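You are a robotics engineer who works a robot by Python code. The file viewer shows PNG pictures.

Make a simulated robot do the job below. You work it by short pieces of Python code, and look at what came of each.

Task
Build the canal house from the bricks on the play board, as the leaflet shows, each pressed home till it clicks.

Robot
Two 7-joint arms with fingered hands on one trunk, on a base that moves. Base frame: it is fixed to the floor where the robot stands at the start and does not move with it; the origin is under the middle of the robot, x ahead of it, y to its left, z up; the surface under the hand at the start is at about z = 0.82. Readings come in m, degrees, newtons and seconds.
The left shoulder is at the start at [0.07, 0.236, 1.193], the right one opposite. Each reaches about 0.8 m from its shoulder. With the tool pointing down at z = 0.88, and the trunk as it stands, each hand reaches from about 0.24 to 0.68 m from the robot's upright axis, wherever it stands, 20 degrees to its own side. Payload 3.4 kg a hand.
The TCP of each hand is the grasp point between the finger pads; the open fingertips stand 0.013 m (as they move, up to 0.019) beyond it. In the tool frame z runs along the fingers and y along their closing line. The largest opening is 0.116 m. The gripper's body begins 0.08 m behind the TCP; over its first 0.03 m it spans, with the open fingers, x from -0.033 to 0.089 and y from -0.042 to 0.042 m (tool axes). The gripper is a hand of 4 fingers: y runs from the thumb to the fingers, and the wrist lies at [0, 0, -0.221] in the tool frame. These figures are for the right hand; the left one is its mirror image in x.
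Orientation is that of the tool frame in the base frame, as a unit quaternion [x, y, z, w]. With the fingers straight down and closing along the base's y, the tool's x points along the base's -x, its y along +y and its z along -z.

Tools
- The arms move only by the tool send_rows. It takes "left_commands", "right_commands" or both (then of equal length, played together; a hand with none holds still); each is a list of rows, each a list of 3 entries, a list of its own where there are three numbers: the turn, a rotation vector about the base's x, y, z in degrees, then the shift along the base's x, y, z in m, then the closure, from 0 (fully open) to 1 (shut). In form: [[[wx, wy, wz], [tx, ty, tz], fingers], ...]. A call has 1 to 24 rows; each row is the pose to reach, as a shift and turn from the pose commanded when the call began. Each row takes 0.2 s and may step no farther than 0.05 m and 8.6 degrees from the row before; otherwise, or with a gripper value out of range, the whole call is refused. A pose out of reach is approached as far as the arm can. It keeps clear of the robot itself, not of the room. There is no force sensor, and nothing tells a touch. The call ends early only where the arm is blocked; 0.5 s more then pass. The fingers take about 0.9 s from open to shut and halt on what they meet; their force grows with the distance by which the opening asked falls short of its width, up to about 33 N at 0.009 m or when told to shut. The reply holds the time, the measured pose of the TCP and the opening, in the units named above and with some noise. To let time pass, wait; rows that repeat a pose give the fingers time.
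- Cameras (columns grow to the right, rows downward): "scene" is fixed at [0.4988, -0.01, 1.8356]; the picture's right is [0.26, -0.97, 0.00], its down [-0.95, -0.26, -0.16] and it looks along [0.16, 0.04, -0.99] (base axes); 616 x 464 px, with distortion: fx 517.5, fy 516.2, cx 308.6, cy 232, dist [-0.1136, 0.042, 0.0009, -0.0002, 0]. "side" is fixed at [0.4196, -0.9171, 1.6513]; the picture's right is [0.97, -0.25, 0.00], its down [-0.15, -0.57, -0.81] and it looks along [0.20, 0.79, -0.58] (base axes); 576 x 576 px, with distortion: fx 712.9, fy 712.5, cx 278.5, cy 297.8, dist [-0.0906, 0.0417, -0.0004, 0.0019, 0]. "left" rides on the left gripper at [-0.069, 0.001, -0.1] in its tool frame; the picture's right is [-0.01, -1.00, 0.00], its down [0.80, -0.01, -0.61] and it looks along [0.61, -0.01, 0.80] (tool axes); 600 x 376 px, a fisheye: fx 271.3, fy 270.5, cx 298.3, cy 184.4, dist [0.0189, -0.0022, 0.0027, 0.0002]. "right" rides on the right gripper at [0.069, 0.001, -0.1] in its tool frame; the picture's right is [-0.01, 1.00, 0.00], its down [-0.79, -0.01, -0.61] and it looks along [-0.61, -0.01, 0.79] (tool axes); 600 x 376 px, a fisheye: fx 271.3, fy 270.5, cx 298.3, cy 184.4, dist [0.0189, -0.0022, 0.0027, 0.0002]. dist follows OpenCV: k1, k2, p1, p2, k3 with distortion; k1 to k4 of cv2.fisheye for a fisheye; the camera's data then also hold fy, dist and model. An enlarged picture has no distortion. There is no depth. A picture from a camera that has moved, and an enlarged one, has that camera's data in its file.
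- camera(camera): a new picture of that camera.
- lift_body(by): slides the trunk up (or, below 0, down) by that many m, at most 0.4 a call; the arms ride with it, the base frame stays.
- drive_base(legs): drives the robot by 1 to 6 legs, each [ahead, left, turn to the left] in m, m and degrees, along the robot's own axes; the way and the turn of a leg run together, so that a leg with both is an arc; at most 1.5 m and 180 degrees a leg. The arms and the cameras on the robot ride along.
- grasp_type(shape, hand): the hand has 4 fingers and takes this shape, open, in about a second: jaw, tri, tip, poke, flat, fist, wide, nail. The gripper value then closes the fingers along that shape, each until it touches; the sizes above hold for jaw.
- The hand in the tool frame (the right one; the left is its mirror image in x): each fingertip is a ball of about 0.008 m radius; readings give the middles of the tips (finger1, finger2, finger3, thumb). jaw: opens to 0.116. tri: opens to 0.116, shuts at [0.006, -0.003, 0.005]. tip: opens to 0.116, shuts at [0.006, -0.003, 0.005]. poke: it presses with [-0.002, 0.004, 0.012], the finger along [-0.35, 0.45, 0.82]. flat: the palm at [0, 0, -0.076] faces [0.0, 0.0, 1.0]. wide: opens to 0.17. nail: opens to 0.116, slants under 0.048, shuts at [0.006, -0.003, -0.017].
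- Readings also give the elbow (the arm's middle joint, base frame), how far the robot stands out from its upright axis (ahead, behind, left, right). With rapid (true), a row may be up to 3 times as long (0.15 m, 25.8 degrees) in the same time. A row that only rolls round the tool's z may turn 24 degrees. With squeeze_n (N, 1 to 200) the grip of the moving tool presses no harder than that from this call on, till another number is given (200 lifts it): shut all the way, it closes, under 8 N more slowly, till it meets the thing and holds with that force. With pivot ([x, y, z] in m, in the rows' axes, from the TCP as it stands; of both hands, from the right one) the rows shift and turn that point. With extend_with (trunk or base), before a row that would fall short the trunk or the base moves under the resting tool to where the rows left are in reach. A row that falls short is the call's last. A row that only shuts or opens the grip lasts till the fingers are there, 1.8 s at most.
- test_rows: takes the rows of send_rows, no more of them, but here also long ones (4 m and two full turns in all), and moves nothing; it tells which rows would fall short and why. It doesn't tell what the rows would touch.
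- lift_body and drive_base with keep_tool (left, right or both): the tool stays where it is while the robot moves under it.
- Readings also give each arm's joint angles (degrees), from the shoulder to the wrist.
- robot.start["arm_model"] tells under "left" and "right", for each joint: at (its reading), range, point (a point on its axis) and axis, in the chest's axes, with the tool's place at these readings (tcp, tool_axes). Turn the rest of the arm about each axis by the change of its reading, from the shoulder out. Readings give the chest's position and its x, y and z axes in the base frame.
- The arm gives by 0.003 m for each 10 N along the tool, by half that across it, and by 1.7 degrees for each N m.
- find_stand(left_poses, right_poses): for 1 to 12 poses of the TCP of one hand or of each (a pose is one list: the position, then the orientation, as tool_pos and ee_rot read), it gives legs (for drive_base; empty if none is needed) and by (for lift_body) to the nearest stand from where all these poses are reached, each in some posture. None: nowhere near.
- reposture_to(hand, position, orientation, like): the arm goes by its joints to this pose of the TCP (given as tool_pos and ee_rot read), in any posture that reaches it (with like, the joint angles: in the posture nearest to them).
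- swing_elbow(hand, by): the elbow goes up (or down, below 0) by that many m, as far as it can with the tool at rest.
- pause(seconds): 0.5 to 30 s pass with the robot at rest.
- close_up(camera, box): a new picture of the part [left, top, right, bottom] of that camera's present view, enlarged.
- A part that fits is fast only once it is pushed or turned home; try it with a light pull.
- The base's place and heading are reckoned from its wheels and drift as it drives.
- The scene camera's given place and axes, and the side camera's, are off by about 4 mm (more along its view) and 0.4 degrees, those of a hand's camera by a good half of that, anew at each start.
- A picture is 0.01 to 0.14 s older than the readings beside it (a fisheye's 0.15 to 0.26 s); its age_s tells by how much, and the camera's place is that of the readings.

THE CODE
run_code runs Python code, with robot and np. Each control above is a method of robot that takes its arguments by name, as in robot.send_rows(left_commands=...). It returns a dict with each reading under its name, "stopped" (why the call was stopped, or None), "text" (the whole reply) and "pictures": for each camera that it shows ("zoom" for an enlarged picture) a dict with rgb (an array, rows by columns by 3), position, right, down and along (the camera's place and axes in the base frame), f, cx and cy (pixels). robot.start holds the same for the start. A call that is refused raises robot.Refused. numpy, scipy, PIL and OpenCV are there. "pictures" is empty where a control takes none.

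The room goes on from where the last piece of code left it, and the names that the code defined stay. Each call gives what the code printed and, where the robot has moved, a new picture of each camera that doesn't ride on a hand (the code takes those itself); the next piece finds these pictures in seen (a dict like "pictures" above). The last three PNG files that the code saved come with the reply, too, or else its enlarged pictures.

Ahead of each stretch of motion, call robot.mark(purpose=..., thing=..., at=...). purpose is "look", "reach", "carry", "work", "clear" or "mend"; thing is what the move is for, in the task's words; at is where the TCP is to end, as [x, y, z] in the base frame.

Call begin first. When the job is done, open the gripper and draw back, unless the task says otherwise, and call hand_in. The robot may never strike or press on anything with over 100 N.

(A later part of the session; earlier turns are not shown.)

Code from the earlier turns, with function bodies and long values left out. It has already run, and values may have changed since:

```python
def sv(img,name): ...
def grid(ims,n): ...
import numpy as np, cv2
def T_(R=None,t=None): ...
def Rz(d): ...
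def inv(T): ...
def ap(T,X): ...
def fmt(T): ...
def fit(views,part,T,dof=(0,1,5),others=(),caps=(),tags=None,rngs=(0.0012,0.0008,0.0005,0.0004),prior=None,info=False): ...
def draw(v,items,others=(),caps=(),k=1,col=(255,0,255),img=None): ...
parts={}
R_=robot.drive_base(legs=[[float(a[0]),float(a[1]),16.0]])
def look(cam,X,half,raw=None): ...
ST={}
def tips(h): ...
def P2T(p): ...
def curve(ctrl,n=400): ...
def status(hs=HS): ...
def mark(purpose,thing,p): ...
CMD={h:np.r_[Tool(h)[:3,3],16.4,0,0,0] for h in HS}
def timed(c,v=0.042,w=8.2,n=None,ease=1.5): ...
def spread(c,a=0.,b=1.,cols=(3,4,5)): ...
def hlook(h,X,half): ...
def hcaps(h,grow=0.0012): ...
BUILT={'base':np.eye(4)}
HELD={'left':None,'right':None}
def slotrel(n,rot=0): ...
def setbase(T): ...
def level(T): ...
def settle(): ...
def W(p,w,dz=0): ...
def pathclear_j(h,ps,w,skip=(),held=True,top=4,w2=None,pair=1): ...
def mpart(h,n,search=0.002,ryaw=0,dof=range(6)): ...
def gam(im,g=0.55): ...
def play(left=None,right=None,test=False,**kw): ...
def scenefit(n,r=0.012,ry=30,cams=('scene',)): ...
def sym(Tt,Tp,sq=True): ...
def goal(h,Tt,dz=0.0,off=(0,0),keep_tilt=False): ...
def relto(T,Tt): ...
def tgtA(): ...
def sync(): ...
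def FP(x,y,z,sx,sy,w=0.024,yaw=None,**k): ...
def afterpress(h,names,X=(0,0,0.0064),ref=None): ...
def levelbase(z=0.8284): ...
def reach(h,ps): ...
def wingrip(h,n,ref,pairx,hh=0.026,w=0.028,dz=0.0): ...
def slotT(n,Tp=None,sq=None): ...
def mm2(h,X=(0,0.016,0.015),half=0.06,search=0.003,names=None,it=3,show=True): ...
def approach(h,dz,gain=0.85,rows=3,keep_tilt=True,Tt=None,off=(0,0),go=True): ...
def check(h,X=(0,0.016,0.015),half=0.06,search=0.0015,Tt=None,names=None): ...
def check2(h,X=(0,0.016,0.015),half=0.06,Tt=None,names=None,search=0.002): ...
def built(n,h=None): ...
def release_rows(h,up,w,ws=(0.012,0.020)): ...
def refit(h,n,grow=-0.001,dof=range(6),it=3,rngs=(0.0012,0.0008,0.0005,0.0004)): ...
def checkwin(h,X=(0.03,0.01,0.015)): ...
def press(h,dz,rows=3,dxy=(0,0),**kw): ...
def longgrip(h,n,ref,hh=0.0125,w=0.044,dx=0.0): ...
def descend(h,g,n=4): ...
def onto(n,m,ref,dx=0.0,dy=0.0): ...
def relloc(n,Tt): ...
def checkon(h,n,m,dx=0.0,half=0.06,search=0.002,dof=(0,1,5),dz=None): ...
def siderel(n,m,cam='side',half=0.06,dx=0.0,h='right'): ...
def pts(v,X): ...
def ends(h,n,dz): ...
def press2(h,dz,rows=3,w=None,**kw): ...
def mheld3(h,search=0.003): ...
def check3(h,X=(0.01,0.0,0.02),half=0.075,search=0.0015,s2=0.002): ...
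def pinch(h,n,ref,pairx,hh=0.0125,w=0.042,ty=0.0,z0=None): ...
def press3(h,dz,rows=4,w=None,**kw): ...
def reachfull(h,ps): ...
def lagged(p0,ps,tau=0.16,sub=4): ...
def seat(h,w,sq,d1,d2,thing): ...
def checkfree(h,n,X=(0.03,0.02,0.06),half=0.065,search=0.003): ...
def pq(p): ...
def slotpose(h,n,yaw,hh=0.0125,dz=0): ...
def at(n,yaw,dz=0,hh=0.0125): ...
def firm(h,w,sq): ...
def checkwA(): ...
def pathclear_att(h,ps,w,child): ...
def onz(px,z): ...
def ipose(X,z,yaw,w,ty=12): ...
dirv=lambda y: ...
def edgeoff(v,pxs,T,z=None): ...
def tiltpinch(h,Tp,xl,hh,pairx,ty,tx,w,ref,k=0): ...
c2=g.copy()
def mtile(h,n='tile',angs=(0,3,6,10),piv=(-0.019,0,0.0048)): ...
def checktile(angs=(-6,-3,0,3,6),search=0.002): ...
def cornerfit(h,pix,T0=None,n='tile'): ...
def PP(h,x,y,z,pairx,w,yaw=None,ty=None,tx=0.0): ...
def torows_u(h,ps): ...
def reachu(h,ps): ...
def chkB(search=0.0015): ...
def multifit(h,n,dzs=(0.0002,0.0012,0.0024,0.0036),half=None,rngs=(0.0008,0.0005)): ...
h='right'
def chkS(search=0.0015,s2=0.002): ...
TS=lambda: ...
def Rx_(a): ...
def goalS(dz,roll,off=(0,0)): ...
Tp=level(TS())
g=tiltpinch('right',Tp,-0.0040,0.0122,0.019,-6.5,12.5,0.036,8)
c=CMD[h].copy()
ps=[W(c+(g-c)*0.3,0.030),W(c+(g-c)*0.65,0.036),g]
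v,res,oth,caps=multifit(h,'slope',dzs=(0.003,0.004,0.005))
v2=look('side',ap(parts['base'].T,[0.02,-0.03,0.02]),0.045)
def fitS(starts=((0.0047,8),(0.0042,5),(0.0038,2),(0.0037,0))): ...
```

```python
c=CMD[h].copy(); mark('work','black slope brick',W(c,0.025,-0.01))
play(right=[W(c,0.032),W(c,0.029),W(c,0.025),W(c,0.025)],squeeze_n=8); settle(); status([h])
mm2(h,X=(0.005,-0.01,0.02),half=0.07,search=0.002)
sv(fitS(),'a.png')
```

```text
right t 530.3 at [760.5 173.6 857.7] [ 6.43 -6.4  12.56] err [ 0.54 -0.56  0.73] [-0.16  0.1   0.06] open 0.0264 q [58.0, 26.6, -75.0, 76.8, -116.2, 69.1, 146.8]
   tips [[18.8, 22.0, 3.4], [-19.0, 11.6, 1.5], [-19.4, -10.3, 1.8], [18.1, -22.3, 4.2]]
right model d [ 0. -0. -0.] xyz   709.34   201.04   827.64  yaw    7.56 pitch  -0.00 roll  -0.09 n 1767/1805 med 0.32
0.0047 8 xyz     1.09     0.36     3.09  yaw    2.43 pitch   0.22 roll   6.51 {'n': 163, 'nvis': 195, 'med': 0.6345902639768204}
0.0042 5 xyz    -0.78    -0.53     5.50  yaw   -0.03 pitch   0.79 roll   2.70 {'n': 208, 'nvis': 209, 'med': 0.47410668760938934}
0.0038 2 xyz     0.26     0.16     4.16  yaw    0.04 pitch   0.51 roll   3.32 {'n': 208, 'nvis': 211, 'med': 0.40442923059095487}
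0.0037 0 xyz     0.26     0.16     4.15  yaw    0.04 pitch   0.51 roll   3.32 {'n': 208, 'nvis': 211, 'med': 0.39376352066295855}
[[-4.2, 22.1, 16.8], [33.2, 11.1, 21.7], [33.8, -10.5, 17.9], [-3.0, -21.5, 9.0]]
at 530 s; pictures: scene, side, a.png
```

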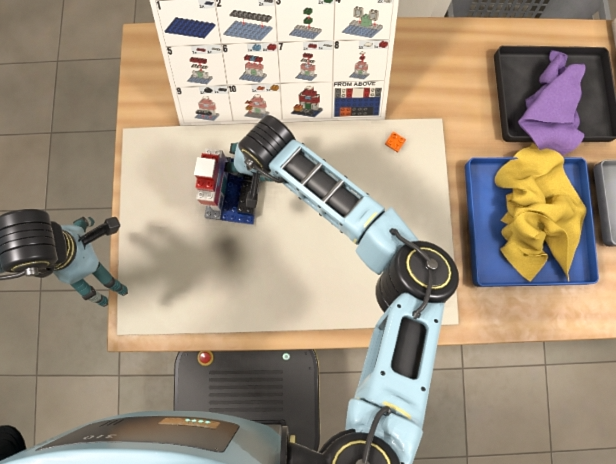

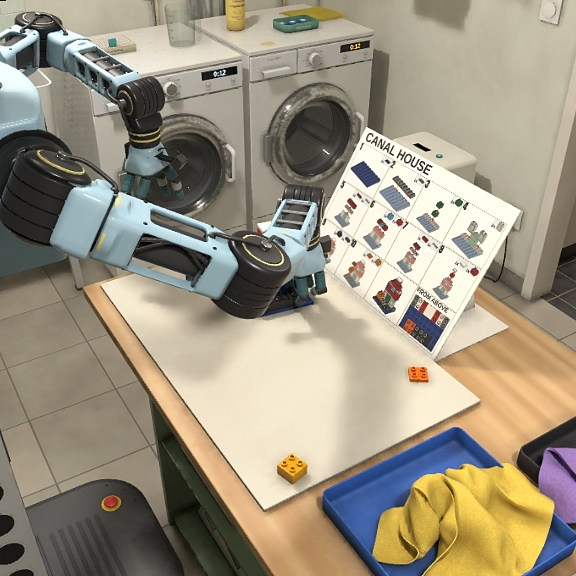

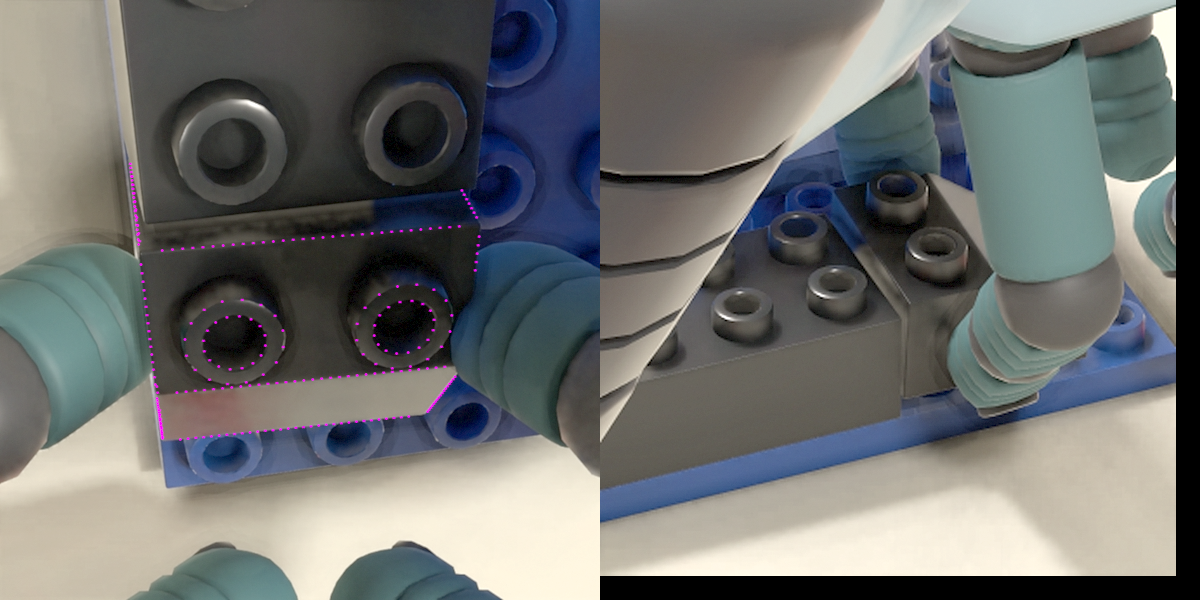

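```python
c=CMD[h].copy()
play(right=[W(c,0.025,-0.001),W(c,0.025,-0.002)],squeeze_n=8)
print(firm(h,0.019,22))
T=parts['base'].T.copy(); T[2,3]=0.8284-(R_[h+'_tool_pos'][2]-CMD[h][2]); setbase(T)
mm2(h,X=(0.005,-0.01,0.02),half=0.07,search=0.002)
sv(fitS(((0.0042,4),(0.0038,2),(0.0035,0))),'a.png')
```

```text
right t 532.5 at [760.  173.7 855.5] [ 6.63 -6.22 12.56] err [ 0.04 -0.55  0.46] [0.03 0.28 0.06] open 0.0248 q [57.9, 26.4, -75.0, 76.3, -116.1, 69.0, 146.5]
   tips [[19.2, 21.3, 3.7], [-19.2, 5.8, -1.4], [-18.7, -5.1, -1.3], [18.8, -20.9, 4.9]]
[0.0213 0.0058 0.0051 0.0209]
right model d [ 0.  0. -0.] xyz   709.46   201.56   827.37  yaw    7.55 pitch  -0.05 roll  -0.01 n 1770/1820 med 0.32
0.0042 4 xyz     0.18     0.13     3.61  yaw   -0.00 pitch  -0.67 roll   2.57 {'n': 203, 'nvis': 204, 'med': 0.3814430596539299}
0.0038 2 xyz     0.17     0.13     3.62  yaw    0.00 pitch  -0.66 roll   2.57 {'n': 203, 'nvis': 204, 'med': 0.3748681596696348}
0.0035 0 xyz     0.18     0.13     3.62  yaw    0.00 pitch  -0.67 roll   2.57 {'n': 203, 'nvis': 204, 'med': 0.37037880895921477}
[[-4.3, 20.7, 15.5], [33.5, 4.1, 21.8], [33.1, -6.6, 19.8], [-3.5, -20.6, 7.2]]
at 533 s; pictures: scene, side, a.png
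```

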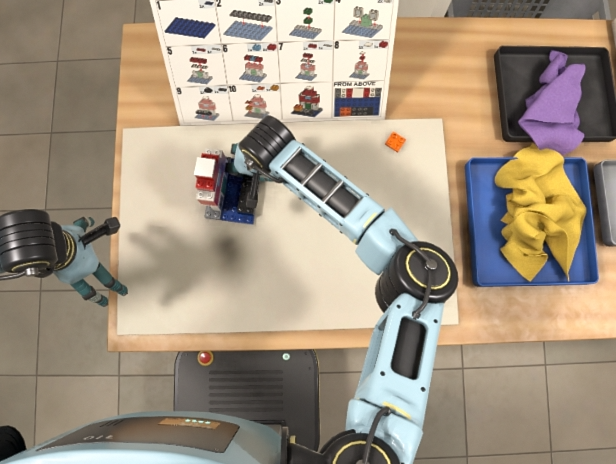

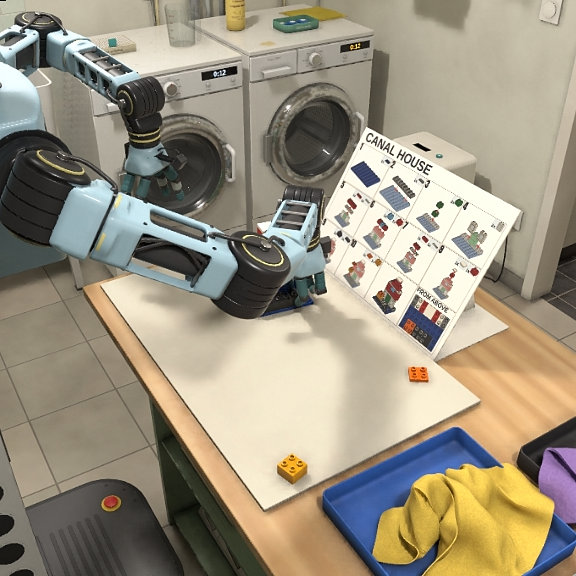

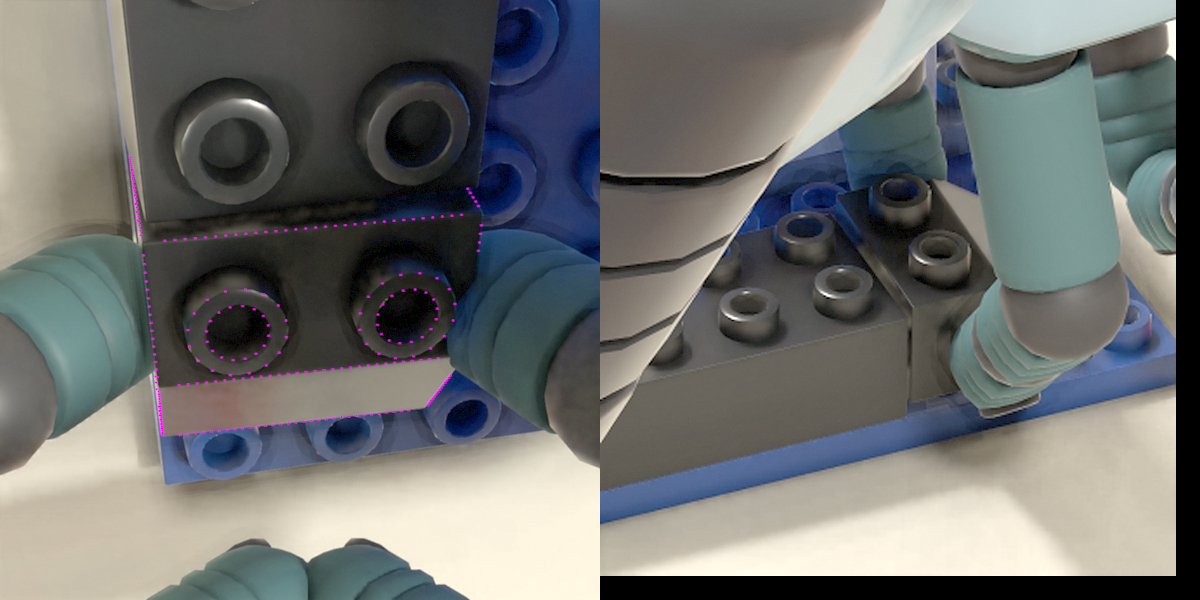

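```python
press3(h,0.0115,rows=4,squeeze_n=22)
mm2(h,X=(0.005,-0.01,0.02),half=0.07,search=0.003)
sv(fitS(((0.0003,0),(0.0015,2),(0.003,2))),'a.png')
```

```text
right t 534.1 at [761.4 173.8 850.1] [ 6.51 -6.11 12.62] err [ 1.42 -0.42  6.64] [-0.08  0.39  0.12] open 0.026 q [57.5, 25.9, -75.0, 75.0, -116.0, 68.4, 145.8]
   tips [[19.6, 22.1, 4.1], [-19.2, 5.8, -1.4], [-18.7, -5.1, -1.3], [18.7, -20.0, 3.0]]
right model d [-0. -0.  0.] xyz   709.64   201.79   820.32  yaw    7.53 pitch  -0.20 roll  -0.15 n 1714/1771 med 0.33
0.0003 0 xyz     0.05     0.10     0.51  yaw    0.03 pitch  -0.25 roll   0.59 {'n': 197, 'nvis': 199, 'med': 0.29809338154716614}
0.0015 2 xyz     0.05     0.10     0.51  yaw    0.03 pitch  -0.25 roll   0.59 {'n': 197, 'nvis': 199, 'med': 0.2924381660561732}
0.003 2 xyz     1.16    -0.49     1.48  yaw   -0.02 pitch  -0.36 roll   0.09 {'n': 137, 'nvis': 206, 'med': 0.9353346464230698}
[[-4.8, 20.8, 14.5], [33.3, 3.1, 20.6], [32.9, -7.5, 18.2], [-3.7, -20.6, 6.9]]
at 534 s; pictures: scene, side, a.png
```

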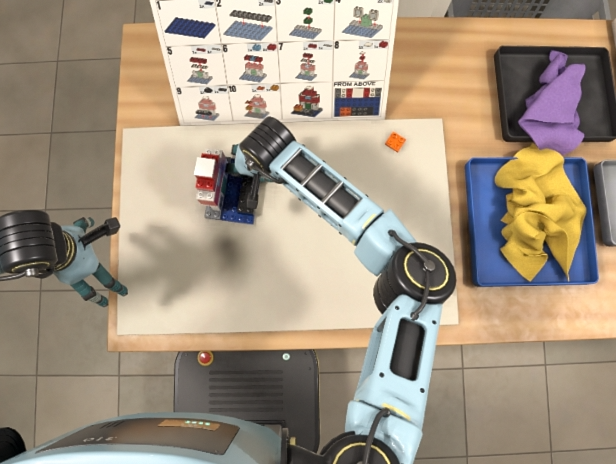

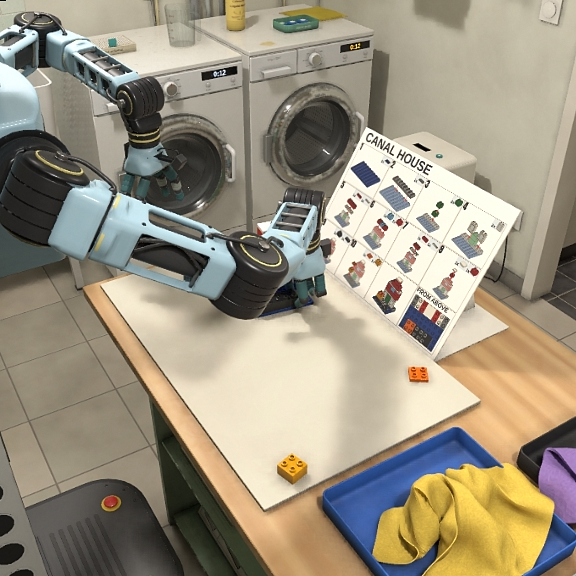

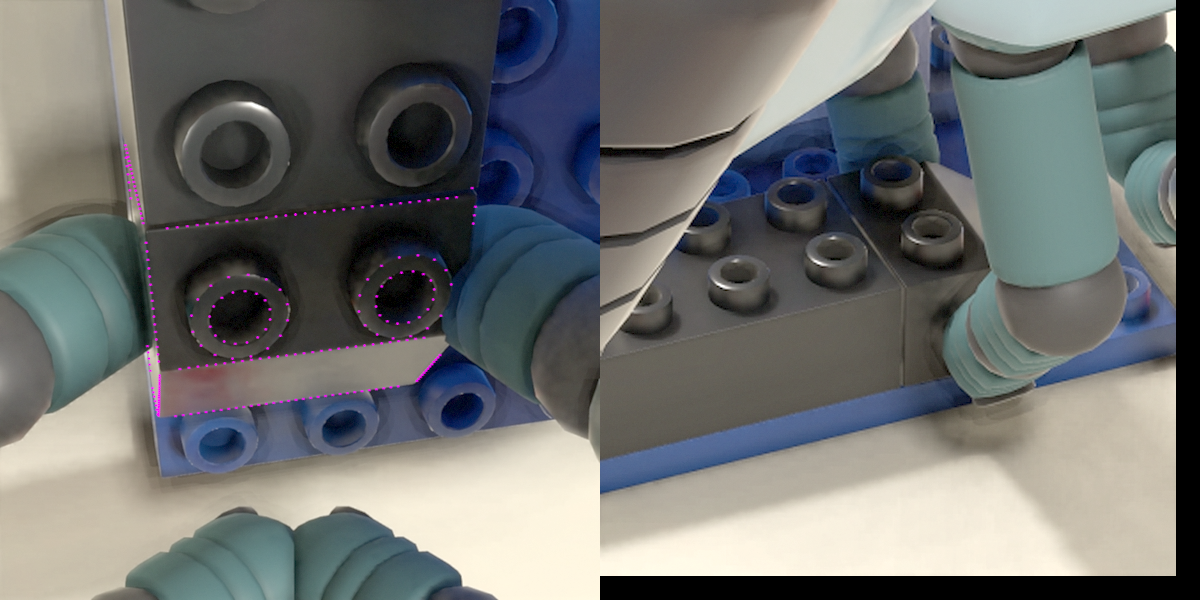

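```python
B=parts['base'].T.copy(); B[2,3]=0.8284
v1=look('side',ap(B,[0.016,-0.032,0.022]),0.025)
v2=hlook(h,ap(TS(),[-0.016,0,0.0192]),0.02)
sv(grid([gam(v1.rgb,0.55),gam(v2.rgb,0.5)],2),'a.png')
```

```text
at 534 s; pictures: a.png
```

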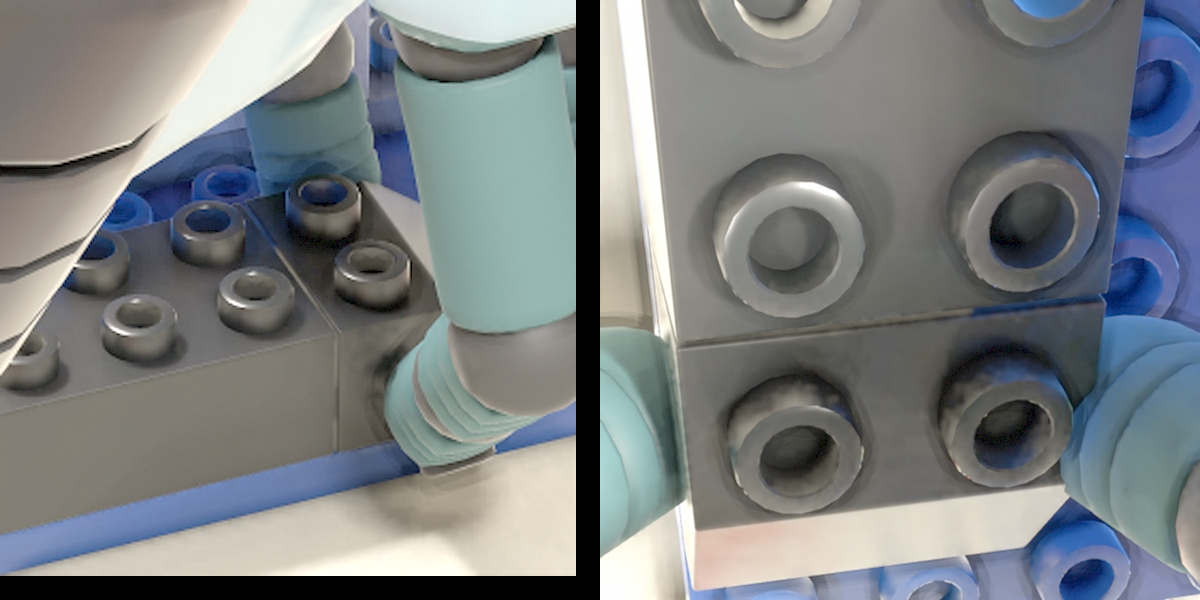

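```python
press(h,0.003,rows=2,dxy=(0,0.0007),squeeze_n=22)
mm2(h,X=(0.005,-0.01,0.02),half=0.07,search=0.003)
fitS(((0.0001,0),(0.001,1)))
v1=look('side',ap(B,[0.016,-0.032,0.022]),0.025)
v2=hlook(h,ap(TS(),[-0.016,0,0.0192]),0.02)
sv(grid([gam(v1.rgb,0.55),gam(v2.rgb,0.5)],2),'a.png')
```

```text
right t 535.2 at [760.4 173.2 850.2] [ 6.55 -6.06 12.49] err [ 0.55 -1.67  9.73] [-0.04  0.44 -0.01] open 0.026 q [57.6, 25.5, -75.0, 74.4, -115.9, 68.4, 145.5]
   tips [[19.6, 22.1, 4.1], [-19.2, 5.8, -1.4], [-18.7, -5.1, -1.3], [18.0, -19.1, 2.9]]
right model d [-0.  0. -0.] xyz   709.59   202.57   818.02  yaw    7.51 pitch  -0.30 roll  -0.13 n 1804/1851 med 0.32
0.0001 0 xyz     0.05     0.09     0.40  yaw   -0.05 pitch  -0.21 roll   0.06 {'n': 194, 'nvis': 196, 'med': 0.3155738811206881}
0.001 1 xyz     0.05     0.09     0.40  yaw   -0.05 pitch  -0.21 roll   0.06 {'n': 194, 'nvis': 196, 'med': 0.319213553410272}
[[-4.8, 20.6, 14.1], [33.3, 2.9, 19.9], [32.9, -7.7, 17.4], [-3.1, -19.9, 6.5]]
at 535 s; pictures: scene, side, a.png
```

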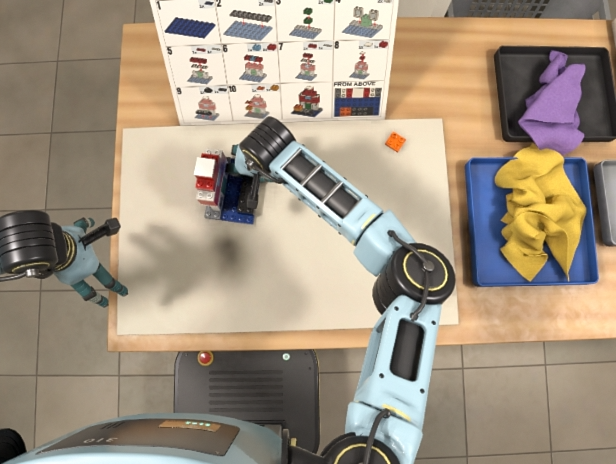

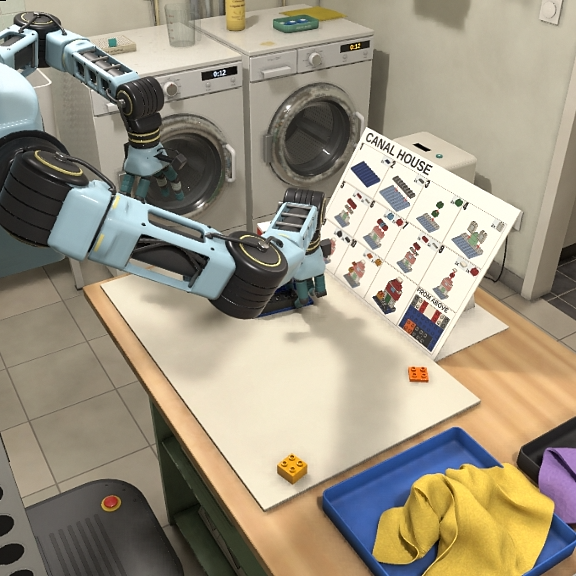

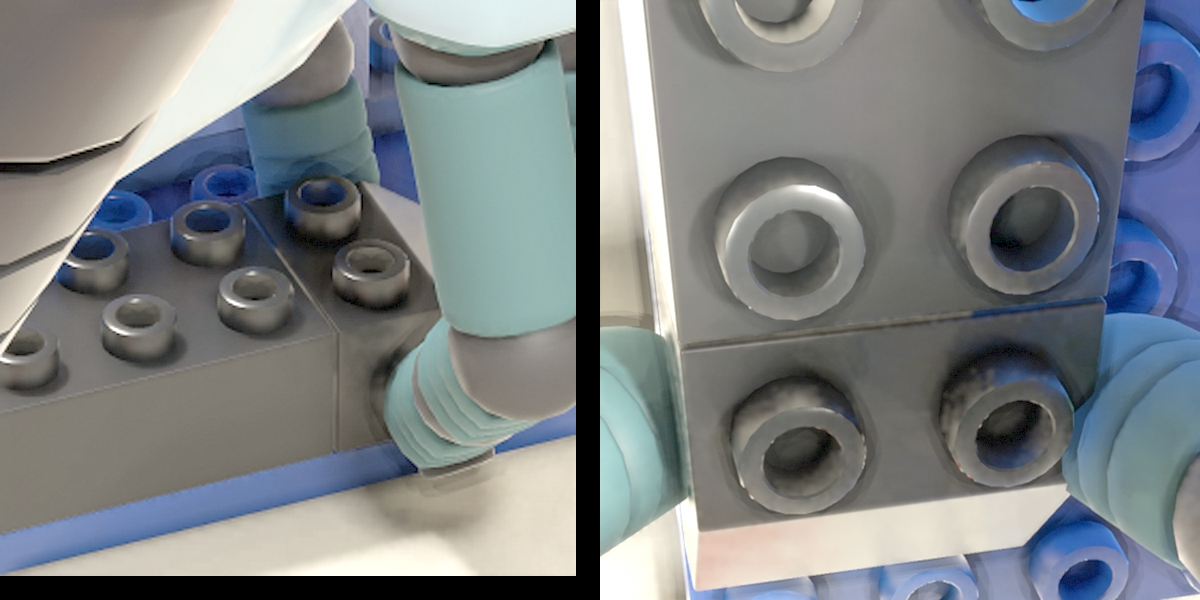

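```python
c=CMD[h].copy()
T=parts['base'].T.copy(); T=level(T); T[2,3]=0.8284; T[:2,3]=[0.7096,0.2015]; 
BUILT['slope']=slotrel('slope',0); HELD[h]=None; setbase(T)
print(fmt(parts['yellow'].T),fmt(parts['orange'].T))
gY=pinch('right','yellow',31,-0.019,hh=0.015,w=0.042,z0=0.8284); print(np.round(gY,4))
ey=Rz(7.5)@[0,1,0]
def sh(p,dy,dz,w): q=W(p,w,dz); q[:3]+=ey*dy; return q
rel=[sh(c,-0.0004,0.006,0.019),sh(c,-0.0007,0.0095,0.026),sh(c,-0.0007,0.010,0.031),sh(c,-0.0007,0.0105,0.036),sh(c,-0.0012,0.019,0.036)]
a1=sh(c,-0.004,0.040,0.036); a2=sh(c,-0.09,0.060,0.042)
hY=W(gY,0.042,0.030); a3=W(hY,0.042,0.035)
cc=spread(curve([rel[-1],a1,a2,a3,hY]),0.15,0.9)
ps=np.vstack([rel,timed(cc,v=0.042,w=8,ease=2.5)]); print(len(ps))
for i in range(3,10): print(i,np.round(ps[i,:3]*1000,1),pathclear_j(h,ps[i],(1-ps[i,6])*0.116,top=4))
print(pathclear_j(h,lagged(c,ps)[10:],0.038,top=5))
print(play(right=ps,test=True)[:80])
```

```text
xyz   624.39  -235.71   828.70  yaw  -58.49 pitch   0.00 roll   0.00 xyz   891.38   -83.76   828.70  yaw -108.32 pitch   0.00 roll   0.00
[ 0.6082 -0.2456  0.848  31.5097  0.      0.      0.6379]
19
3 [760.  174.2 851. ] {'board': 0.9, 'slope': 1.4, 'base': 2.4, 'red6': 2.5}
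4 [760.1 173.7 859.5] {'slope': 1.9, 'redA': 3.0, 'red6': 3.7, 'lblue': 4.6}
5 [760.4 170.9 867.6] {'slope': 4.5, 'redA': 5.8, 'lblue': 7.1, 'whiteA': 7.3}
6 [763.  151.6 882.9] {'slope': 15.5, 'black': 20.3, 'red4': 25.1, 'whiteA': 25.2}
7 [765.9 113.7 893.3] {'slope': 32.1, 'black': 35.2, 'board': 42.8, 'base': 49.1}
8 [756.3  73.7 898. ] {'board': 48.3, 'black': 63.2, 'slope': 63.6, 'base': 75.0}
9 [742.1  34.8 901. ] {'board': 52.2, 'slope': 95.4, 'black': 96.8, 'leaflet': 145.8}
{'slope': 2.2, 'redA': 3.1, 'red6': 3.6, 'lblue': 4.6, 'black': 7.9}
every row is in reach
right fingertips at the last pose, as now bent (base frame
at 535 s; pictures: scene, side
```

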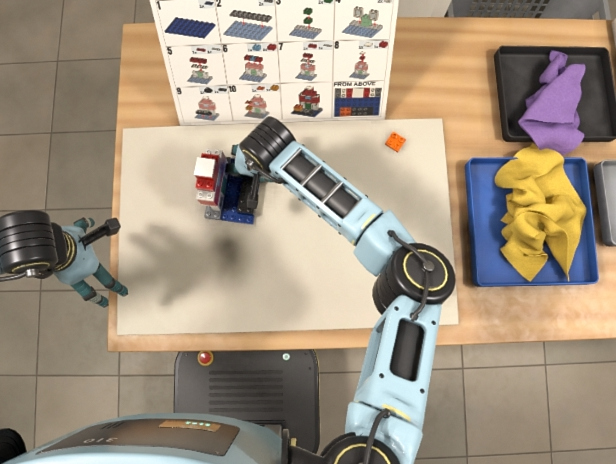

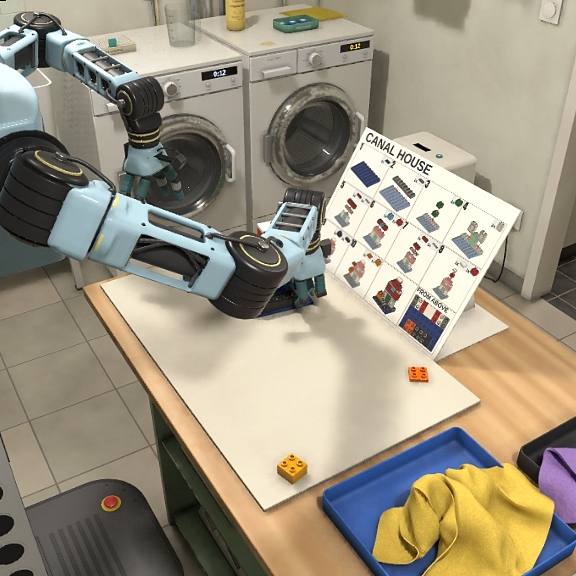

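```python
mark('clear','black slope brick',rel[3])
play(right=rel[:4]+[rel[3]],squeeze_n=8); status([h])
assert np.abs(tips(h)[:,1]).min()>0.0245
c2=CMD[h].copy()
a1=sh(c,-0.002,0.05,0.036); a2=sh(c,-0.10,0.062,0.042)
cc=spread(curve([rel[-1],a1,a2,a3,hY]),0.15,0.9)
ps=np.vstack([rel[-1:],timed(cc,v=0.042,w=8,ease=2.5)])
pc=pathclear_j(h,lagged(c2,ps)[3:],0.038,top=5); print(pc)
assert min(pc.values())>1.5
mark('reach','yellow brick',gY)
play(right=ps,squeeze_n=8); settle(); status([h])
mpart(h,'yellow',search=0.006,ryaw=6)
v=look('side',ap(parts['base'].T,[0,-0.01,0.05]),0.09)
sv(grid([ST['img','yellow'],gam(v.rgb,0.6)],2),'a.png')
```

```text
right t 537.0 at [761.6 173.7 849.9] [ 6.48 -6.41 12.62] err [ 1.6  -0.49 -1.15] [-0.11  0.09  0.12] open 0.0352 q [57.4, 26.3, -75.1, 75.9, -116.5, 68.3, 146.4]
   tips [[19.2, 25.9, 4.7], [-19.3, 23.9, 4.9], [-19.6, -24.7, 3.4], [19.5, -25.1, 3.6]]
Traceback (most recent call last):
  File "code301", line 3, in <module>
    assert np.abs(tips(h)[:,1]).min()>0.0245
           ^^^^^^^^^^^^^^^^^^^^^^^^^^^^^^^^^
AssertionError
at 537 s; pictures: scene, side
```

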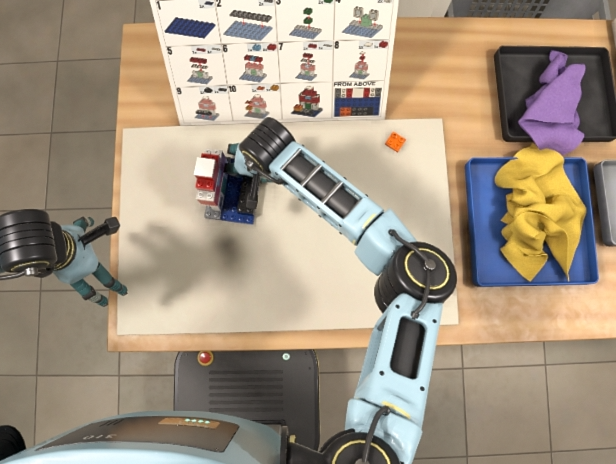

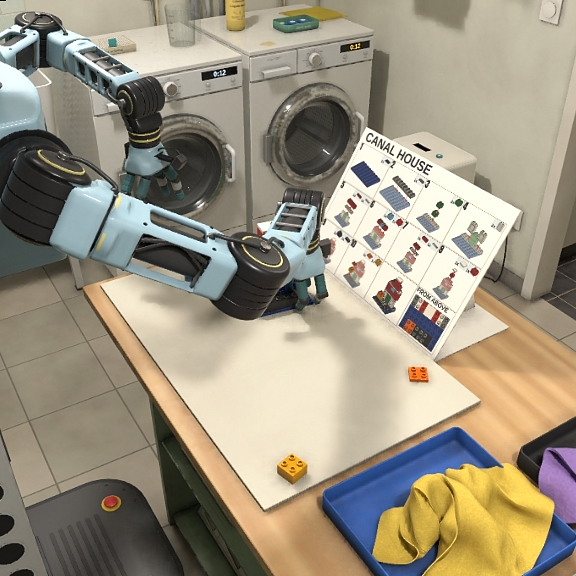

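```python
c2=CMD[h].copy()
a1=sh(c,-0.002,0.05,0.036); a2=sh(c,-0.10,0.062,0.042)
cc=spread(curve([rel[-1],a1,a2,a3,hY]),0.15,0.9)
ps=np.vstack([rel[-1:],timed(cc,v=0.042,w=8,ease=2.5)])
pc=pathclear_j(h,lagged(c2,ps)[3:],0.038,top=5); print(pc)
assert min(pc.values())>1.5
mark('reach','yellow brick',gY)
play(right=ps,squeeze_n=8); settle(); status([h])
mpart(h,'yellow',search=0.006,ryaw=6)
v=look('side',ap(parts['base'].T,[0,-0.01,0.05]),0.09)
sv(grid([ST['img','yellow'],gam(v.rgb,0.6)],2),'a.png')
```

```text
{'redA': 3.2, 'slope': 3.9, 'lblue': 4.7, 'red6': 4.9, 'whiteA': 7.3}
right t 541.8 at [ 607.5 -247.2  879.3] [31.13  0.25  0.04] err [-0.73 -1.54  1.3 ] [-0.38  0.25  0.04] open 0.0419 q [43.2, 104.6, -80.4, 121.9, -101.0, 54.0, 97.1]
   tips [[18.3, 28.7, 4.9], [-19.1, 28.3, 4.8], [-19.1, -29.6, 3.8], [18.9, -28.3, 4.3]]
right yellow d [-0.   -0.01  0.02] xyz   627.61  -234.65   827.63  yaw  -58.16 pitch  -0.03 roll   0.31 n 286/286 med 0.30
   in tool xyz   -22.30    -0.78    50.37  yaw  -90.33 pitch   0.03 roll -179.69
   tips in part [[-29.7, -40.2, 45.7], [-29.1, -2.8, 45.6], [28.8, -3.1, 46.6], [27.3, -41.1, 46.3]]
at 542 s; pictures: scene, side, a.png
```

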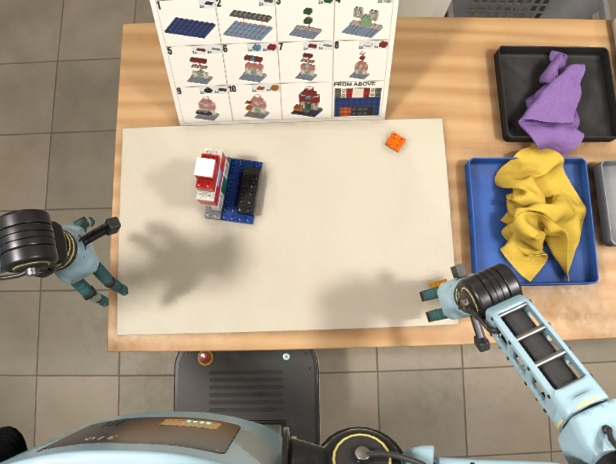

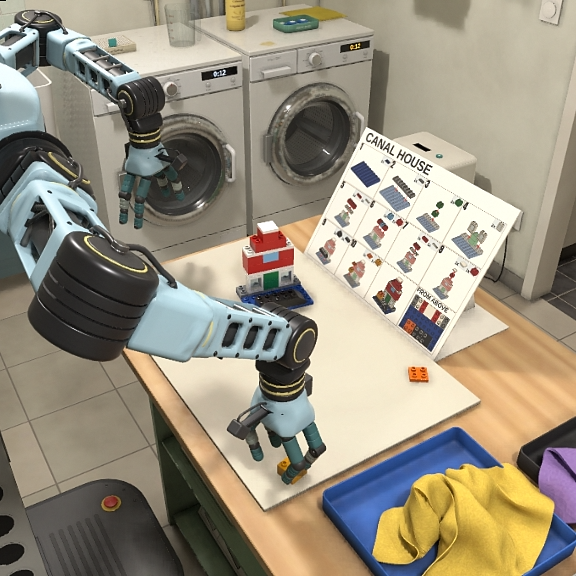

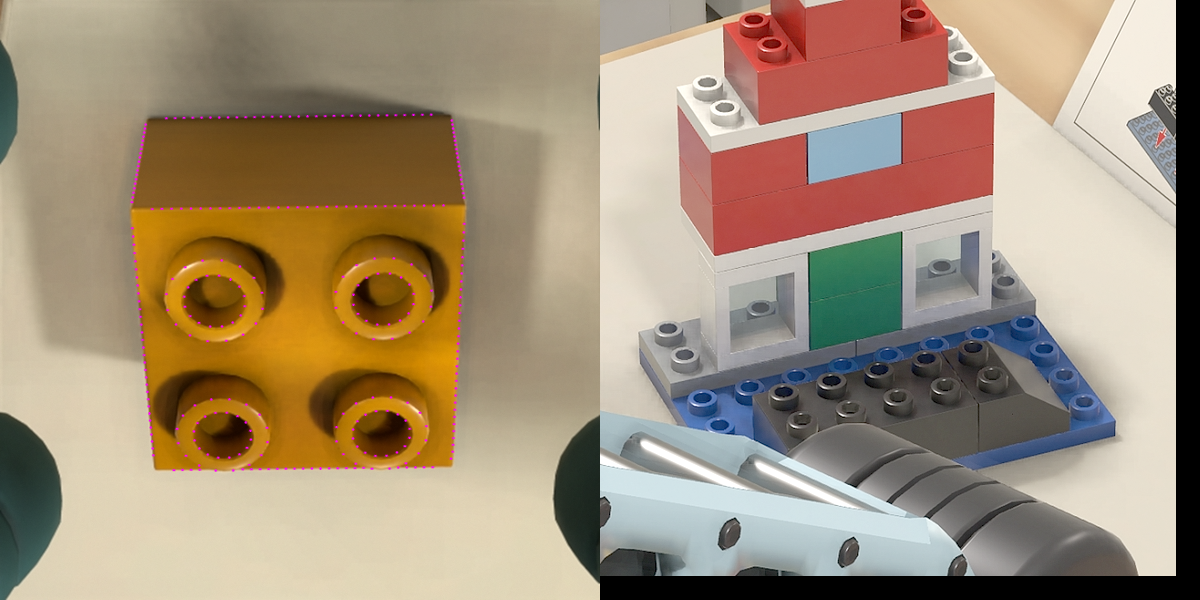

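```python
gY=pinch('right','yellow',31,-0.019,hh=0.0152,w=0.040); print(np.round(gY-CMD[h],4))
ps=np.vstack([descend(h,gY,n=4),[W(gY,0.0355),W(gY,0.031),W(gY,0.024),W(gY,0.024)]])
mark('reach','yellow brick',gY)
play(right=ps,squeeze_n=8); settle(); status([h])
mpart(h,'yellow',search=0.003)
im=scenefit('orange',r=0.006,ry=9)
r=robot.close_up(camera='scene',box=[370,95,530,215])
sv(grid([ST['img','yellow'],im,r['pictures']['zoom']['rgb']],3),'a.png'); ZR=r['pictures']['zoom']
```

```text
[ 0.0033  0.001  -0.0306  0.3323  0.      0.      0.0172]
right t 545.6 at [ 611.2 -246.7  847.7] [ 3.168e+01  1.700e-01 -1.000e-02] err [-0.28 -2.05  0.26] [-0.16  0.17 -0.01] open 0.0241 q [41.1, 99.7, -82.1, 117.6, -103.9, 51.1, 98.2]
   tips [[18.9, 19.7, 5.5], [-19.4, 22.2, 6.3], [-18.6, -23.0, 4.8], [19.1, -20.0, 4.9]]
right yellow d [0.01 0.03 0.01] xyz   626.85  -235.34   827.38  yaw  -58.22 pitch   0.03 roll   0.35 n 264/266 med 0.32
   in tool xyz   -17.99    -0.19    20.05  yaw  -89.94 pitch  -0.03 roll -179.65
   tips in part [[-19.9, -36.8, 14.8], [-22.4, 1.5, 13.7], [22.8, 0.7, 15.3], [19.8, -37.0, 15.4]]
orange xyz   891.72   -83.76   828.00  yaw -108.33 pitch   0.00 roll   0.00 {'n': 295, 'nvis': 300, 'med': 0.1887836707384276} d [ 0.3 -0.   0. ]
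(v, pxs, T, z=None)
at 546 s; pictures: scene, side, a.png
```

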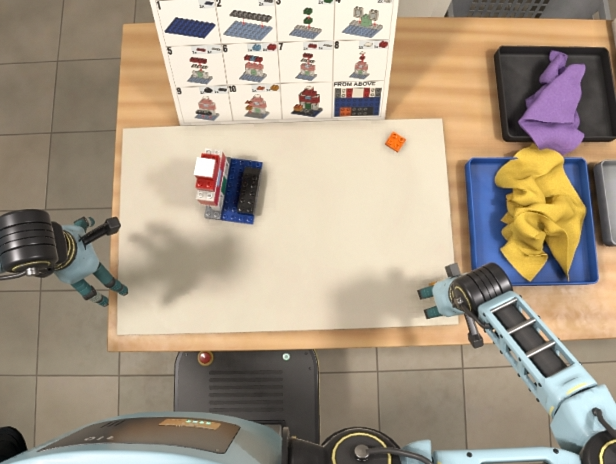

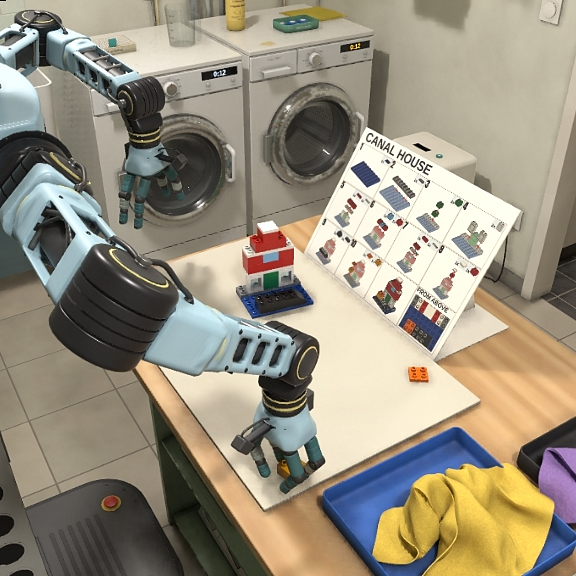

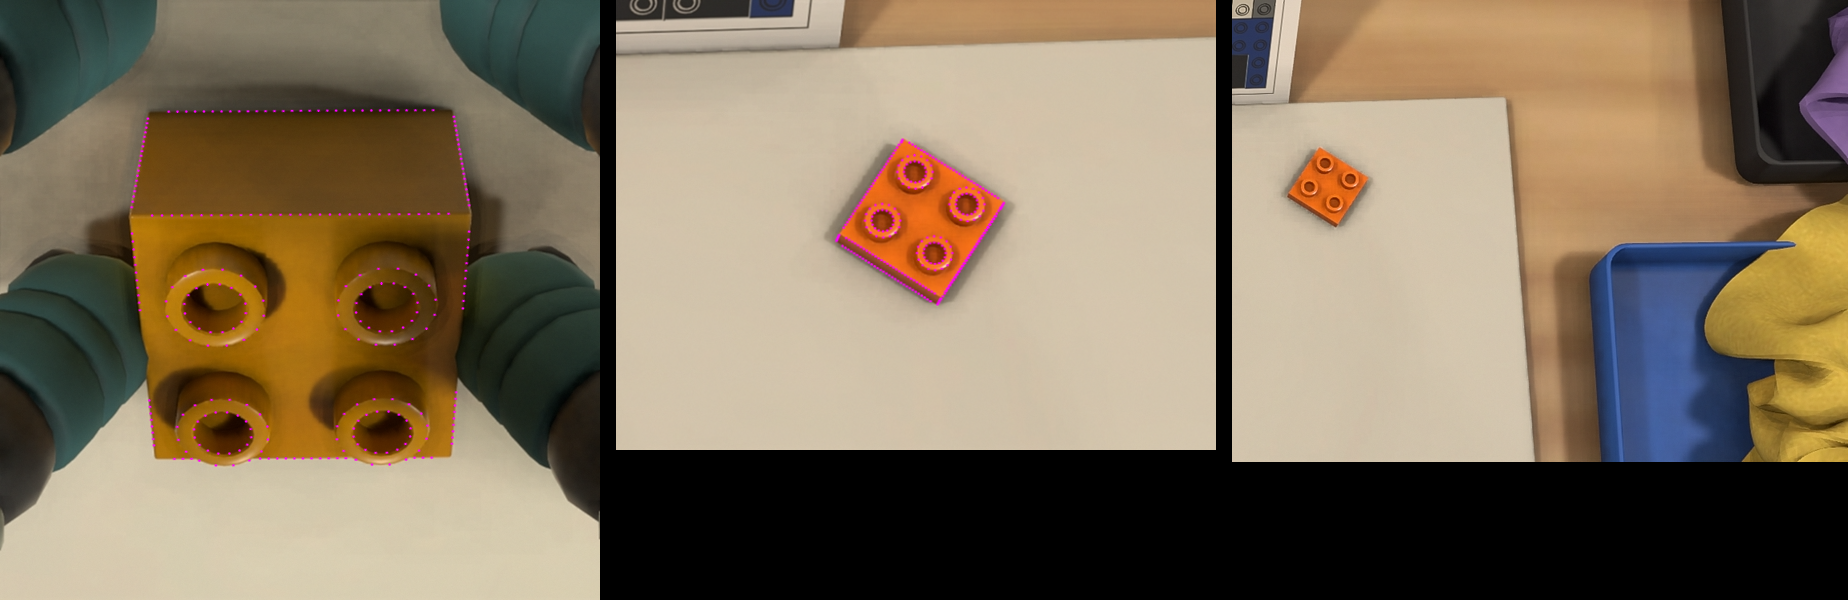

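```python
HELD[h]=('yellow',inv(P2T(CMD[h]))@parts['yellow'].T)
vE=look('scene',np.array([0.89,-0.17,0.828]),0.11)
g_=vE.rgb.astype(float); d=(g_[...,0]-g_[...,2])/(g_.sum(2)+1); lum=g_.mean(2)
pts=[]
for row in range(150,450,15):
    x=lum[row-2:row+3].mean(0); gx=np.diff(x); k=280+np.argmin(gx[280:400]); pts.append((k+0.5,row))
X=np.array([np.array(vE.onz(np.array(p,float),0.8284)).ravel() for p in pts])
print(np.round(X[:,:2]*1000,1).tolist())
im=vE.rgb.copy()
for p in pts: cv2.circle(im,(int(p[0]),int(p[1])),1,(255,0,255),-1)
sv(cv2.resize(im,None,fx=2,fy=2),'a.png')
R0=CMD[h].copy()
Tt=sym(parts['base'].T@slotrel('yellow',0),T_(Rz(66))@parts['yellow'].T,True)
g=goal(h,Tt,0.012,off=(0,-0.001),keep_tilt=True); print(np.round(g,4))
r1=W(R0,0.024,0.05); r2=g.copy(); r2[:3]+=[0.003,-0.06,0.035]
ps=timed(spread(curve([R0,r1,r2,g]),0.08,0.85),v=0.042,w=8,ease=2.5); print(len(ps))
print(pathclear_j(h,lagged(R0,ps)[4:],0.030,top=5)); print(play(right=ps,test=True)[:60])
```

```text
[[934.3, -177.3], [927.2, -179.4], [920.0, -181.5], [912.9, -183.5], [905.8, -185.6], [898.8, -188.2], [891.8, -190.2], [884.7, -192.3], [877.7, -194.4], [870.6, -196.4], [863.8, -198.9], [856.8, -201.0], [849.8, -203.0], [842.8, -205.1], [835.9, -207.1], [829.1, -209.6], [822.2, -211.6], [815.3, -213.7], [808.4, -215.7], [801.5, -217.7]]
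[ 0.6844  0.1467  0.8861 97.571   0.      0.      0.7931]
14
{'black': 8.3, 'tile': 19.9, 'board': 22.5, 'redC': 23.7, 'base': 27.2}
every row is in reach
right fingertips at the last pose, as
at 546 s; pictures: scene, side, a.png
```

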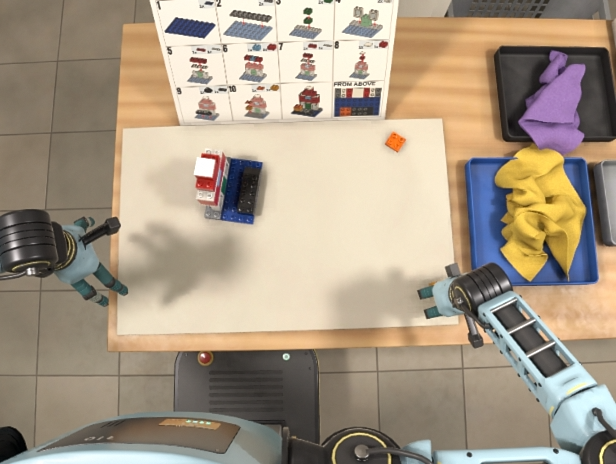

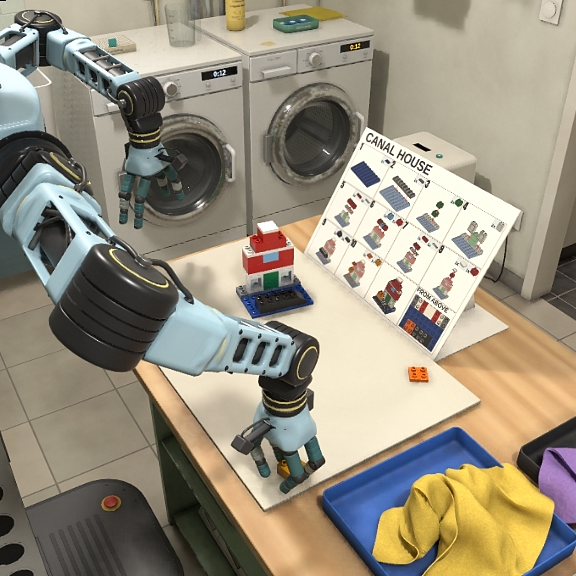

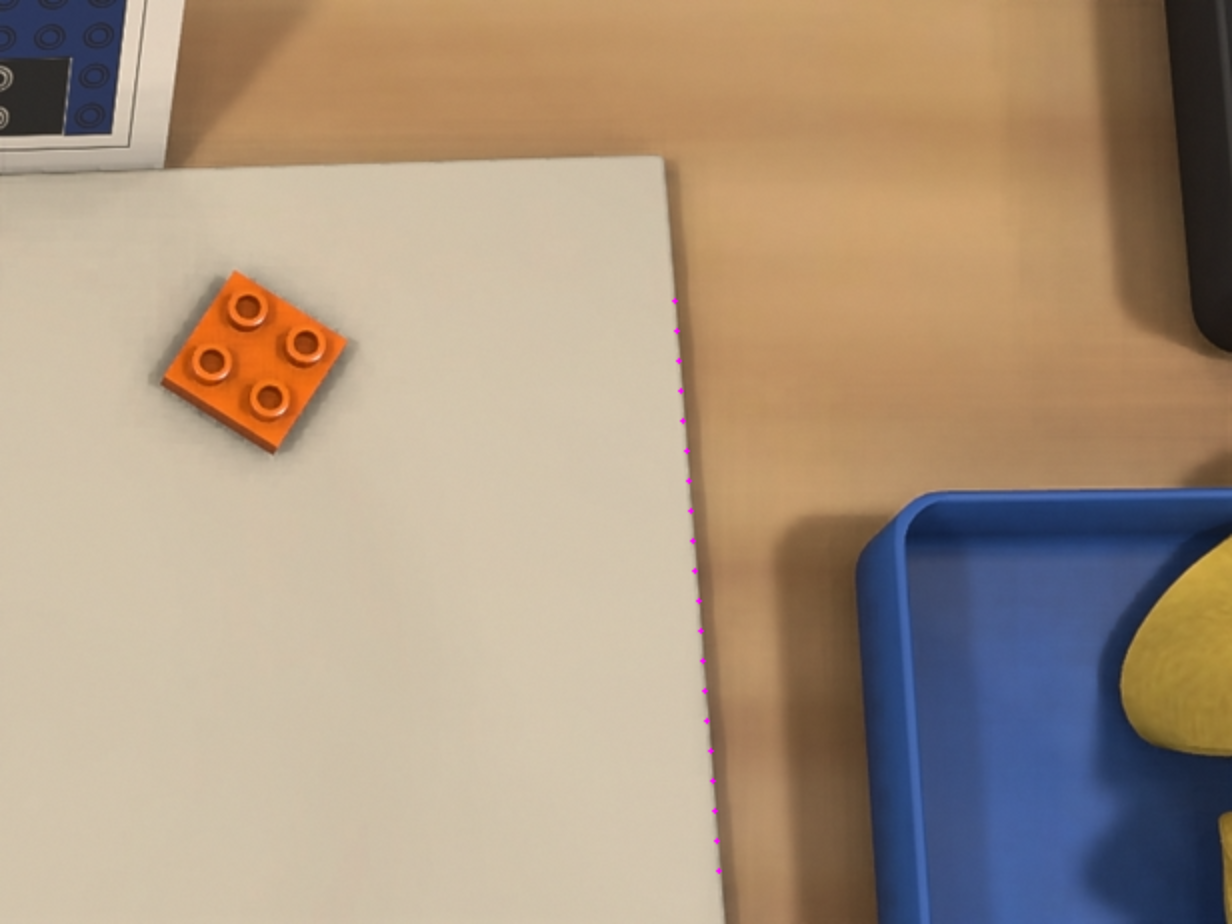

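```python
EDGE=X[:,:2].copy()
TRAY=np.array([np.array(vE.onz(np.array(p,float)/2,0.821)).ravel() for p in [(856,580),(876,920),(880,530)]]); print(np.round(TRAY*1000,1))
mark('carry','yellow brick',goal(h,Tt,0,keep_tilt=True))
play(right=ps,squeeze_n=8); settle(); status([h])
def chkY(search=0.0015,s2=0.002,n='yellow'):
    mheld3(h,s2); sync(); mm2(h,X=(-0.018,-0.005,0.035),half=0.07,search=search); print('rel',fmt(relto(parts[n].T,slotT(n))))
    v=look('side',ap(parts['base'].T,[-0.02,-0.03,0.04]),0.06)
    return grid([ST['img',n],ST['img','model'],gam(v.rgb,0.6)],3)
sv(chkY(0.004),'a.png')
```

```text
[[ 881.  -235.3  821. ]
 [ 801.7 -257.4  821. ]
 [ 894.6 -238.2  821. ]]
right t 550.4 at [684.9 148.5 885.3] [ 9.723e+01  2.300e-01 -8.000e-02] err [ 0.52  1.72 -0.73] [-0.34  0.23 -0.08] open 0.0242 q [61.9, 28.3, -79.5, 91.5, -114.9, 87.4, 70.7]
   tips [[18.9, 19.7, 5.5], [-19.9, 21.2, 5.3], [-19.2, -20.8, 5.5], [19.1, -20.0, 4.9]]
right yellow d [ 0.    0.01 -0.01] xyz   682.09   164.30   866.48  yaw    7.47 pitch  -0.94 roll   0.38 n 261/261 med 0.38
   in tool xyz   -17.70    -0.05    19.57  yaw  -89.90 pitch   0.94 roll -179.62 moved [-0.04 -0.    0.05]
right model d [-0.  0.  0.] xyz   707.68   200.52   829.25  yaw    7.89 pitch   0.11 roll   0.21 n 968/1018 med 0.38
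rel xyz     1.61    -0.23    11.69  yaw   -0.41 pitch  -1.05 roll   0.17
at 550 s; pictures: scene, side, a.png
```

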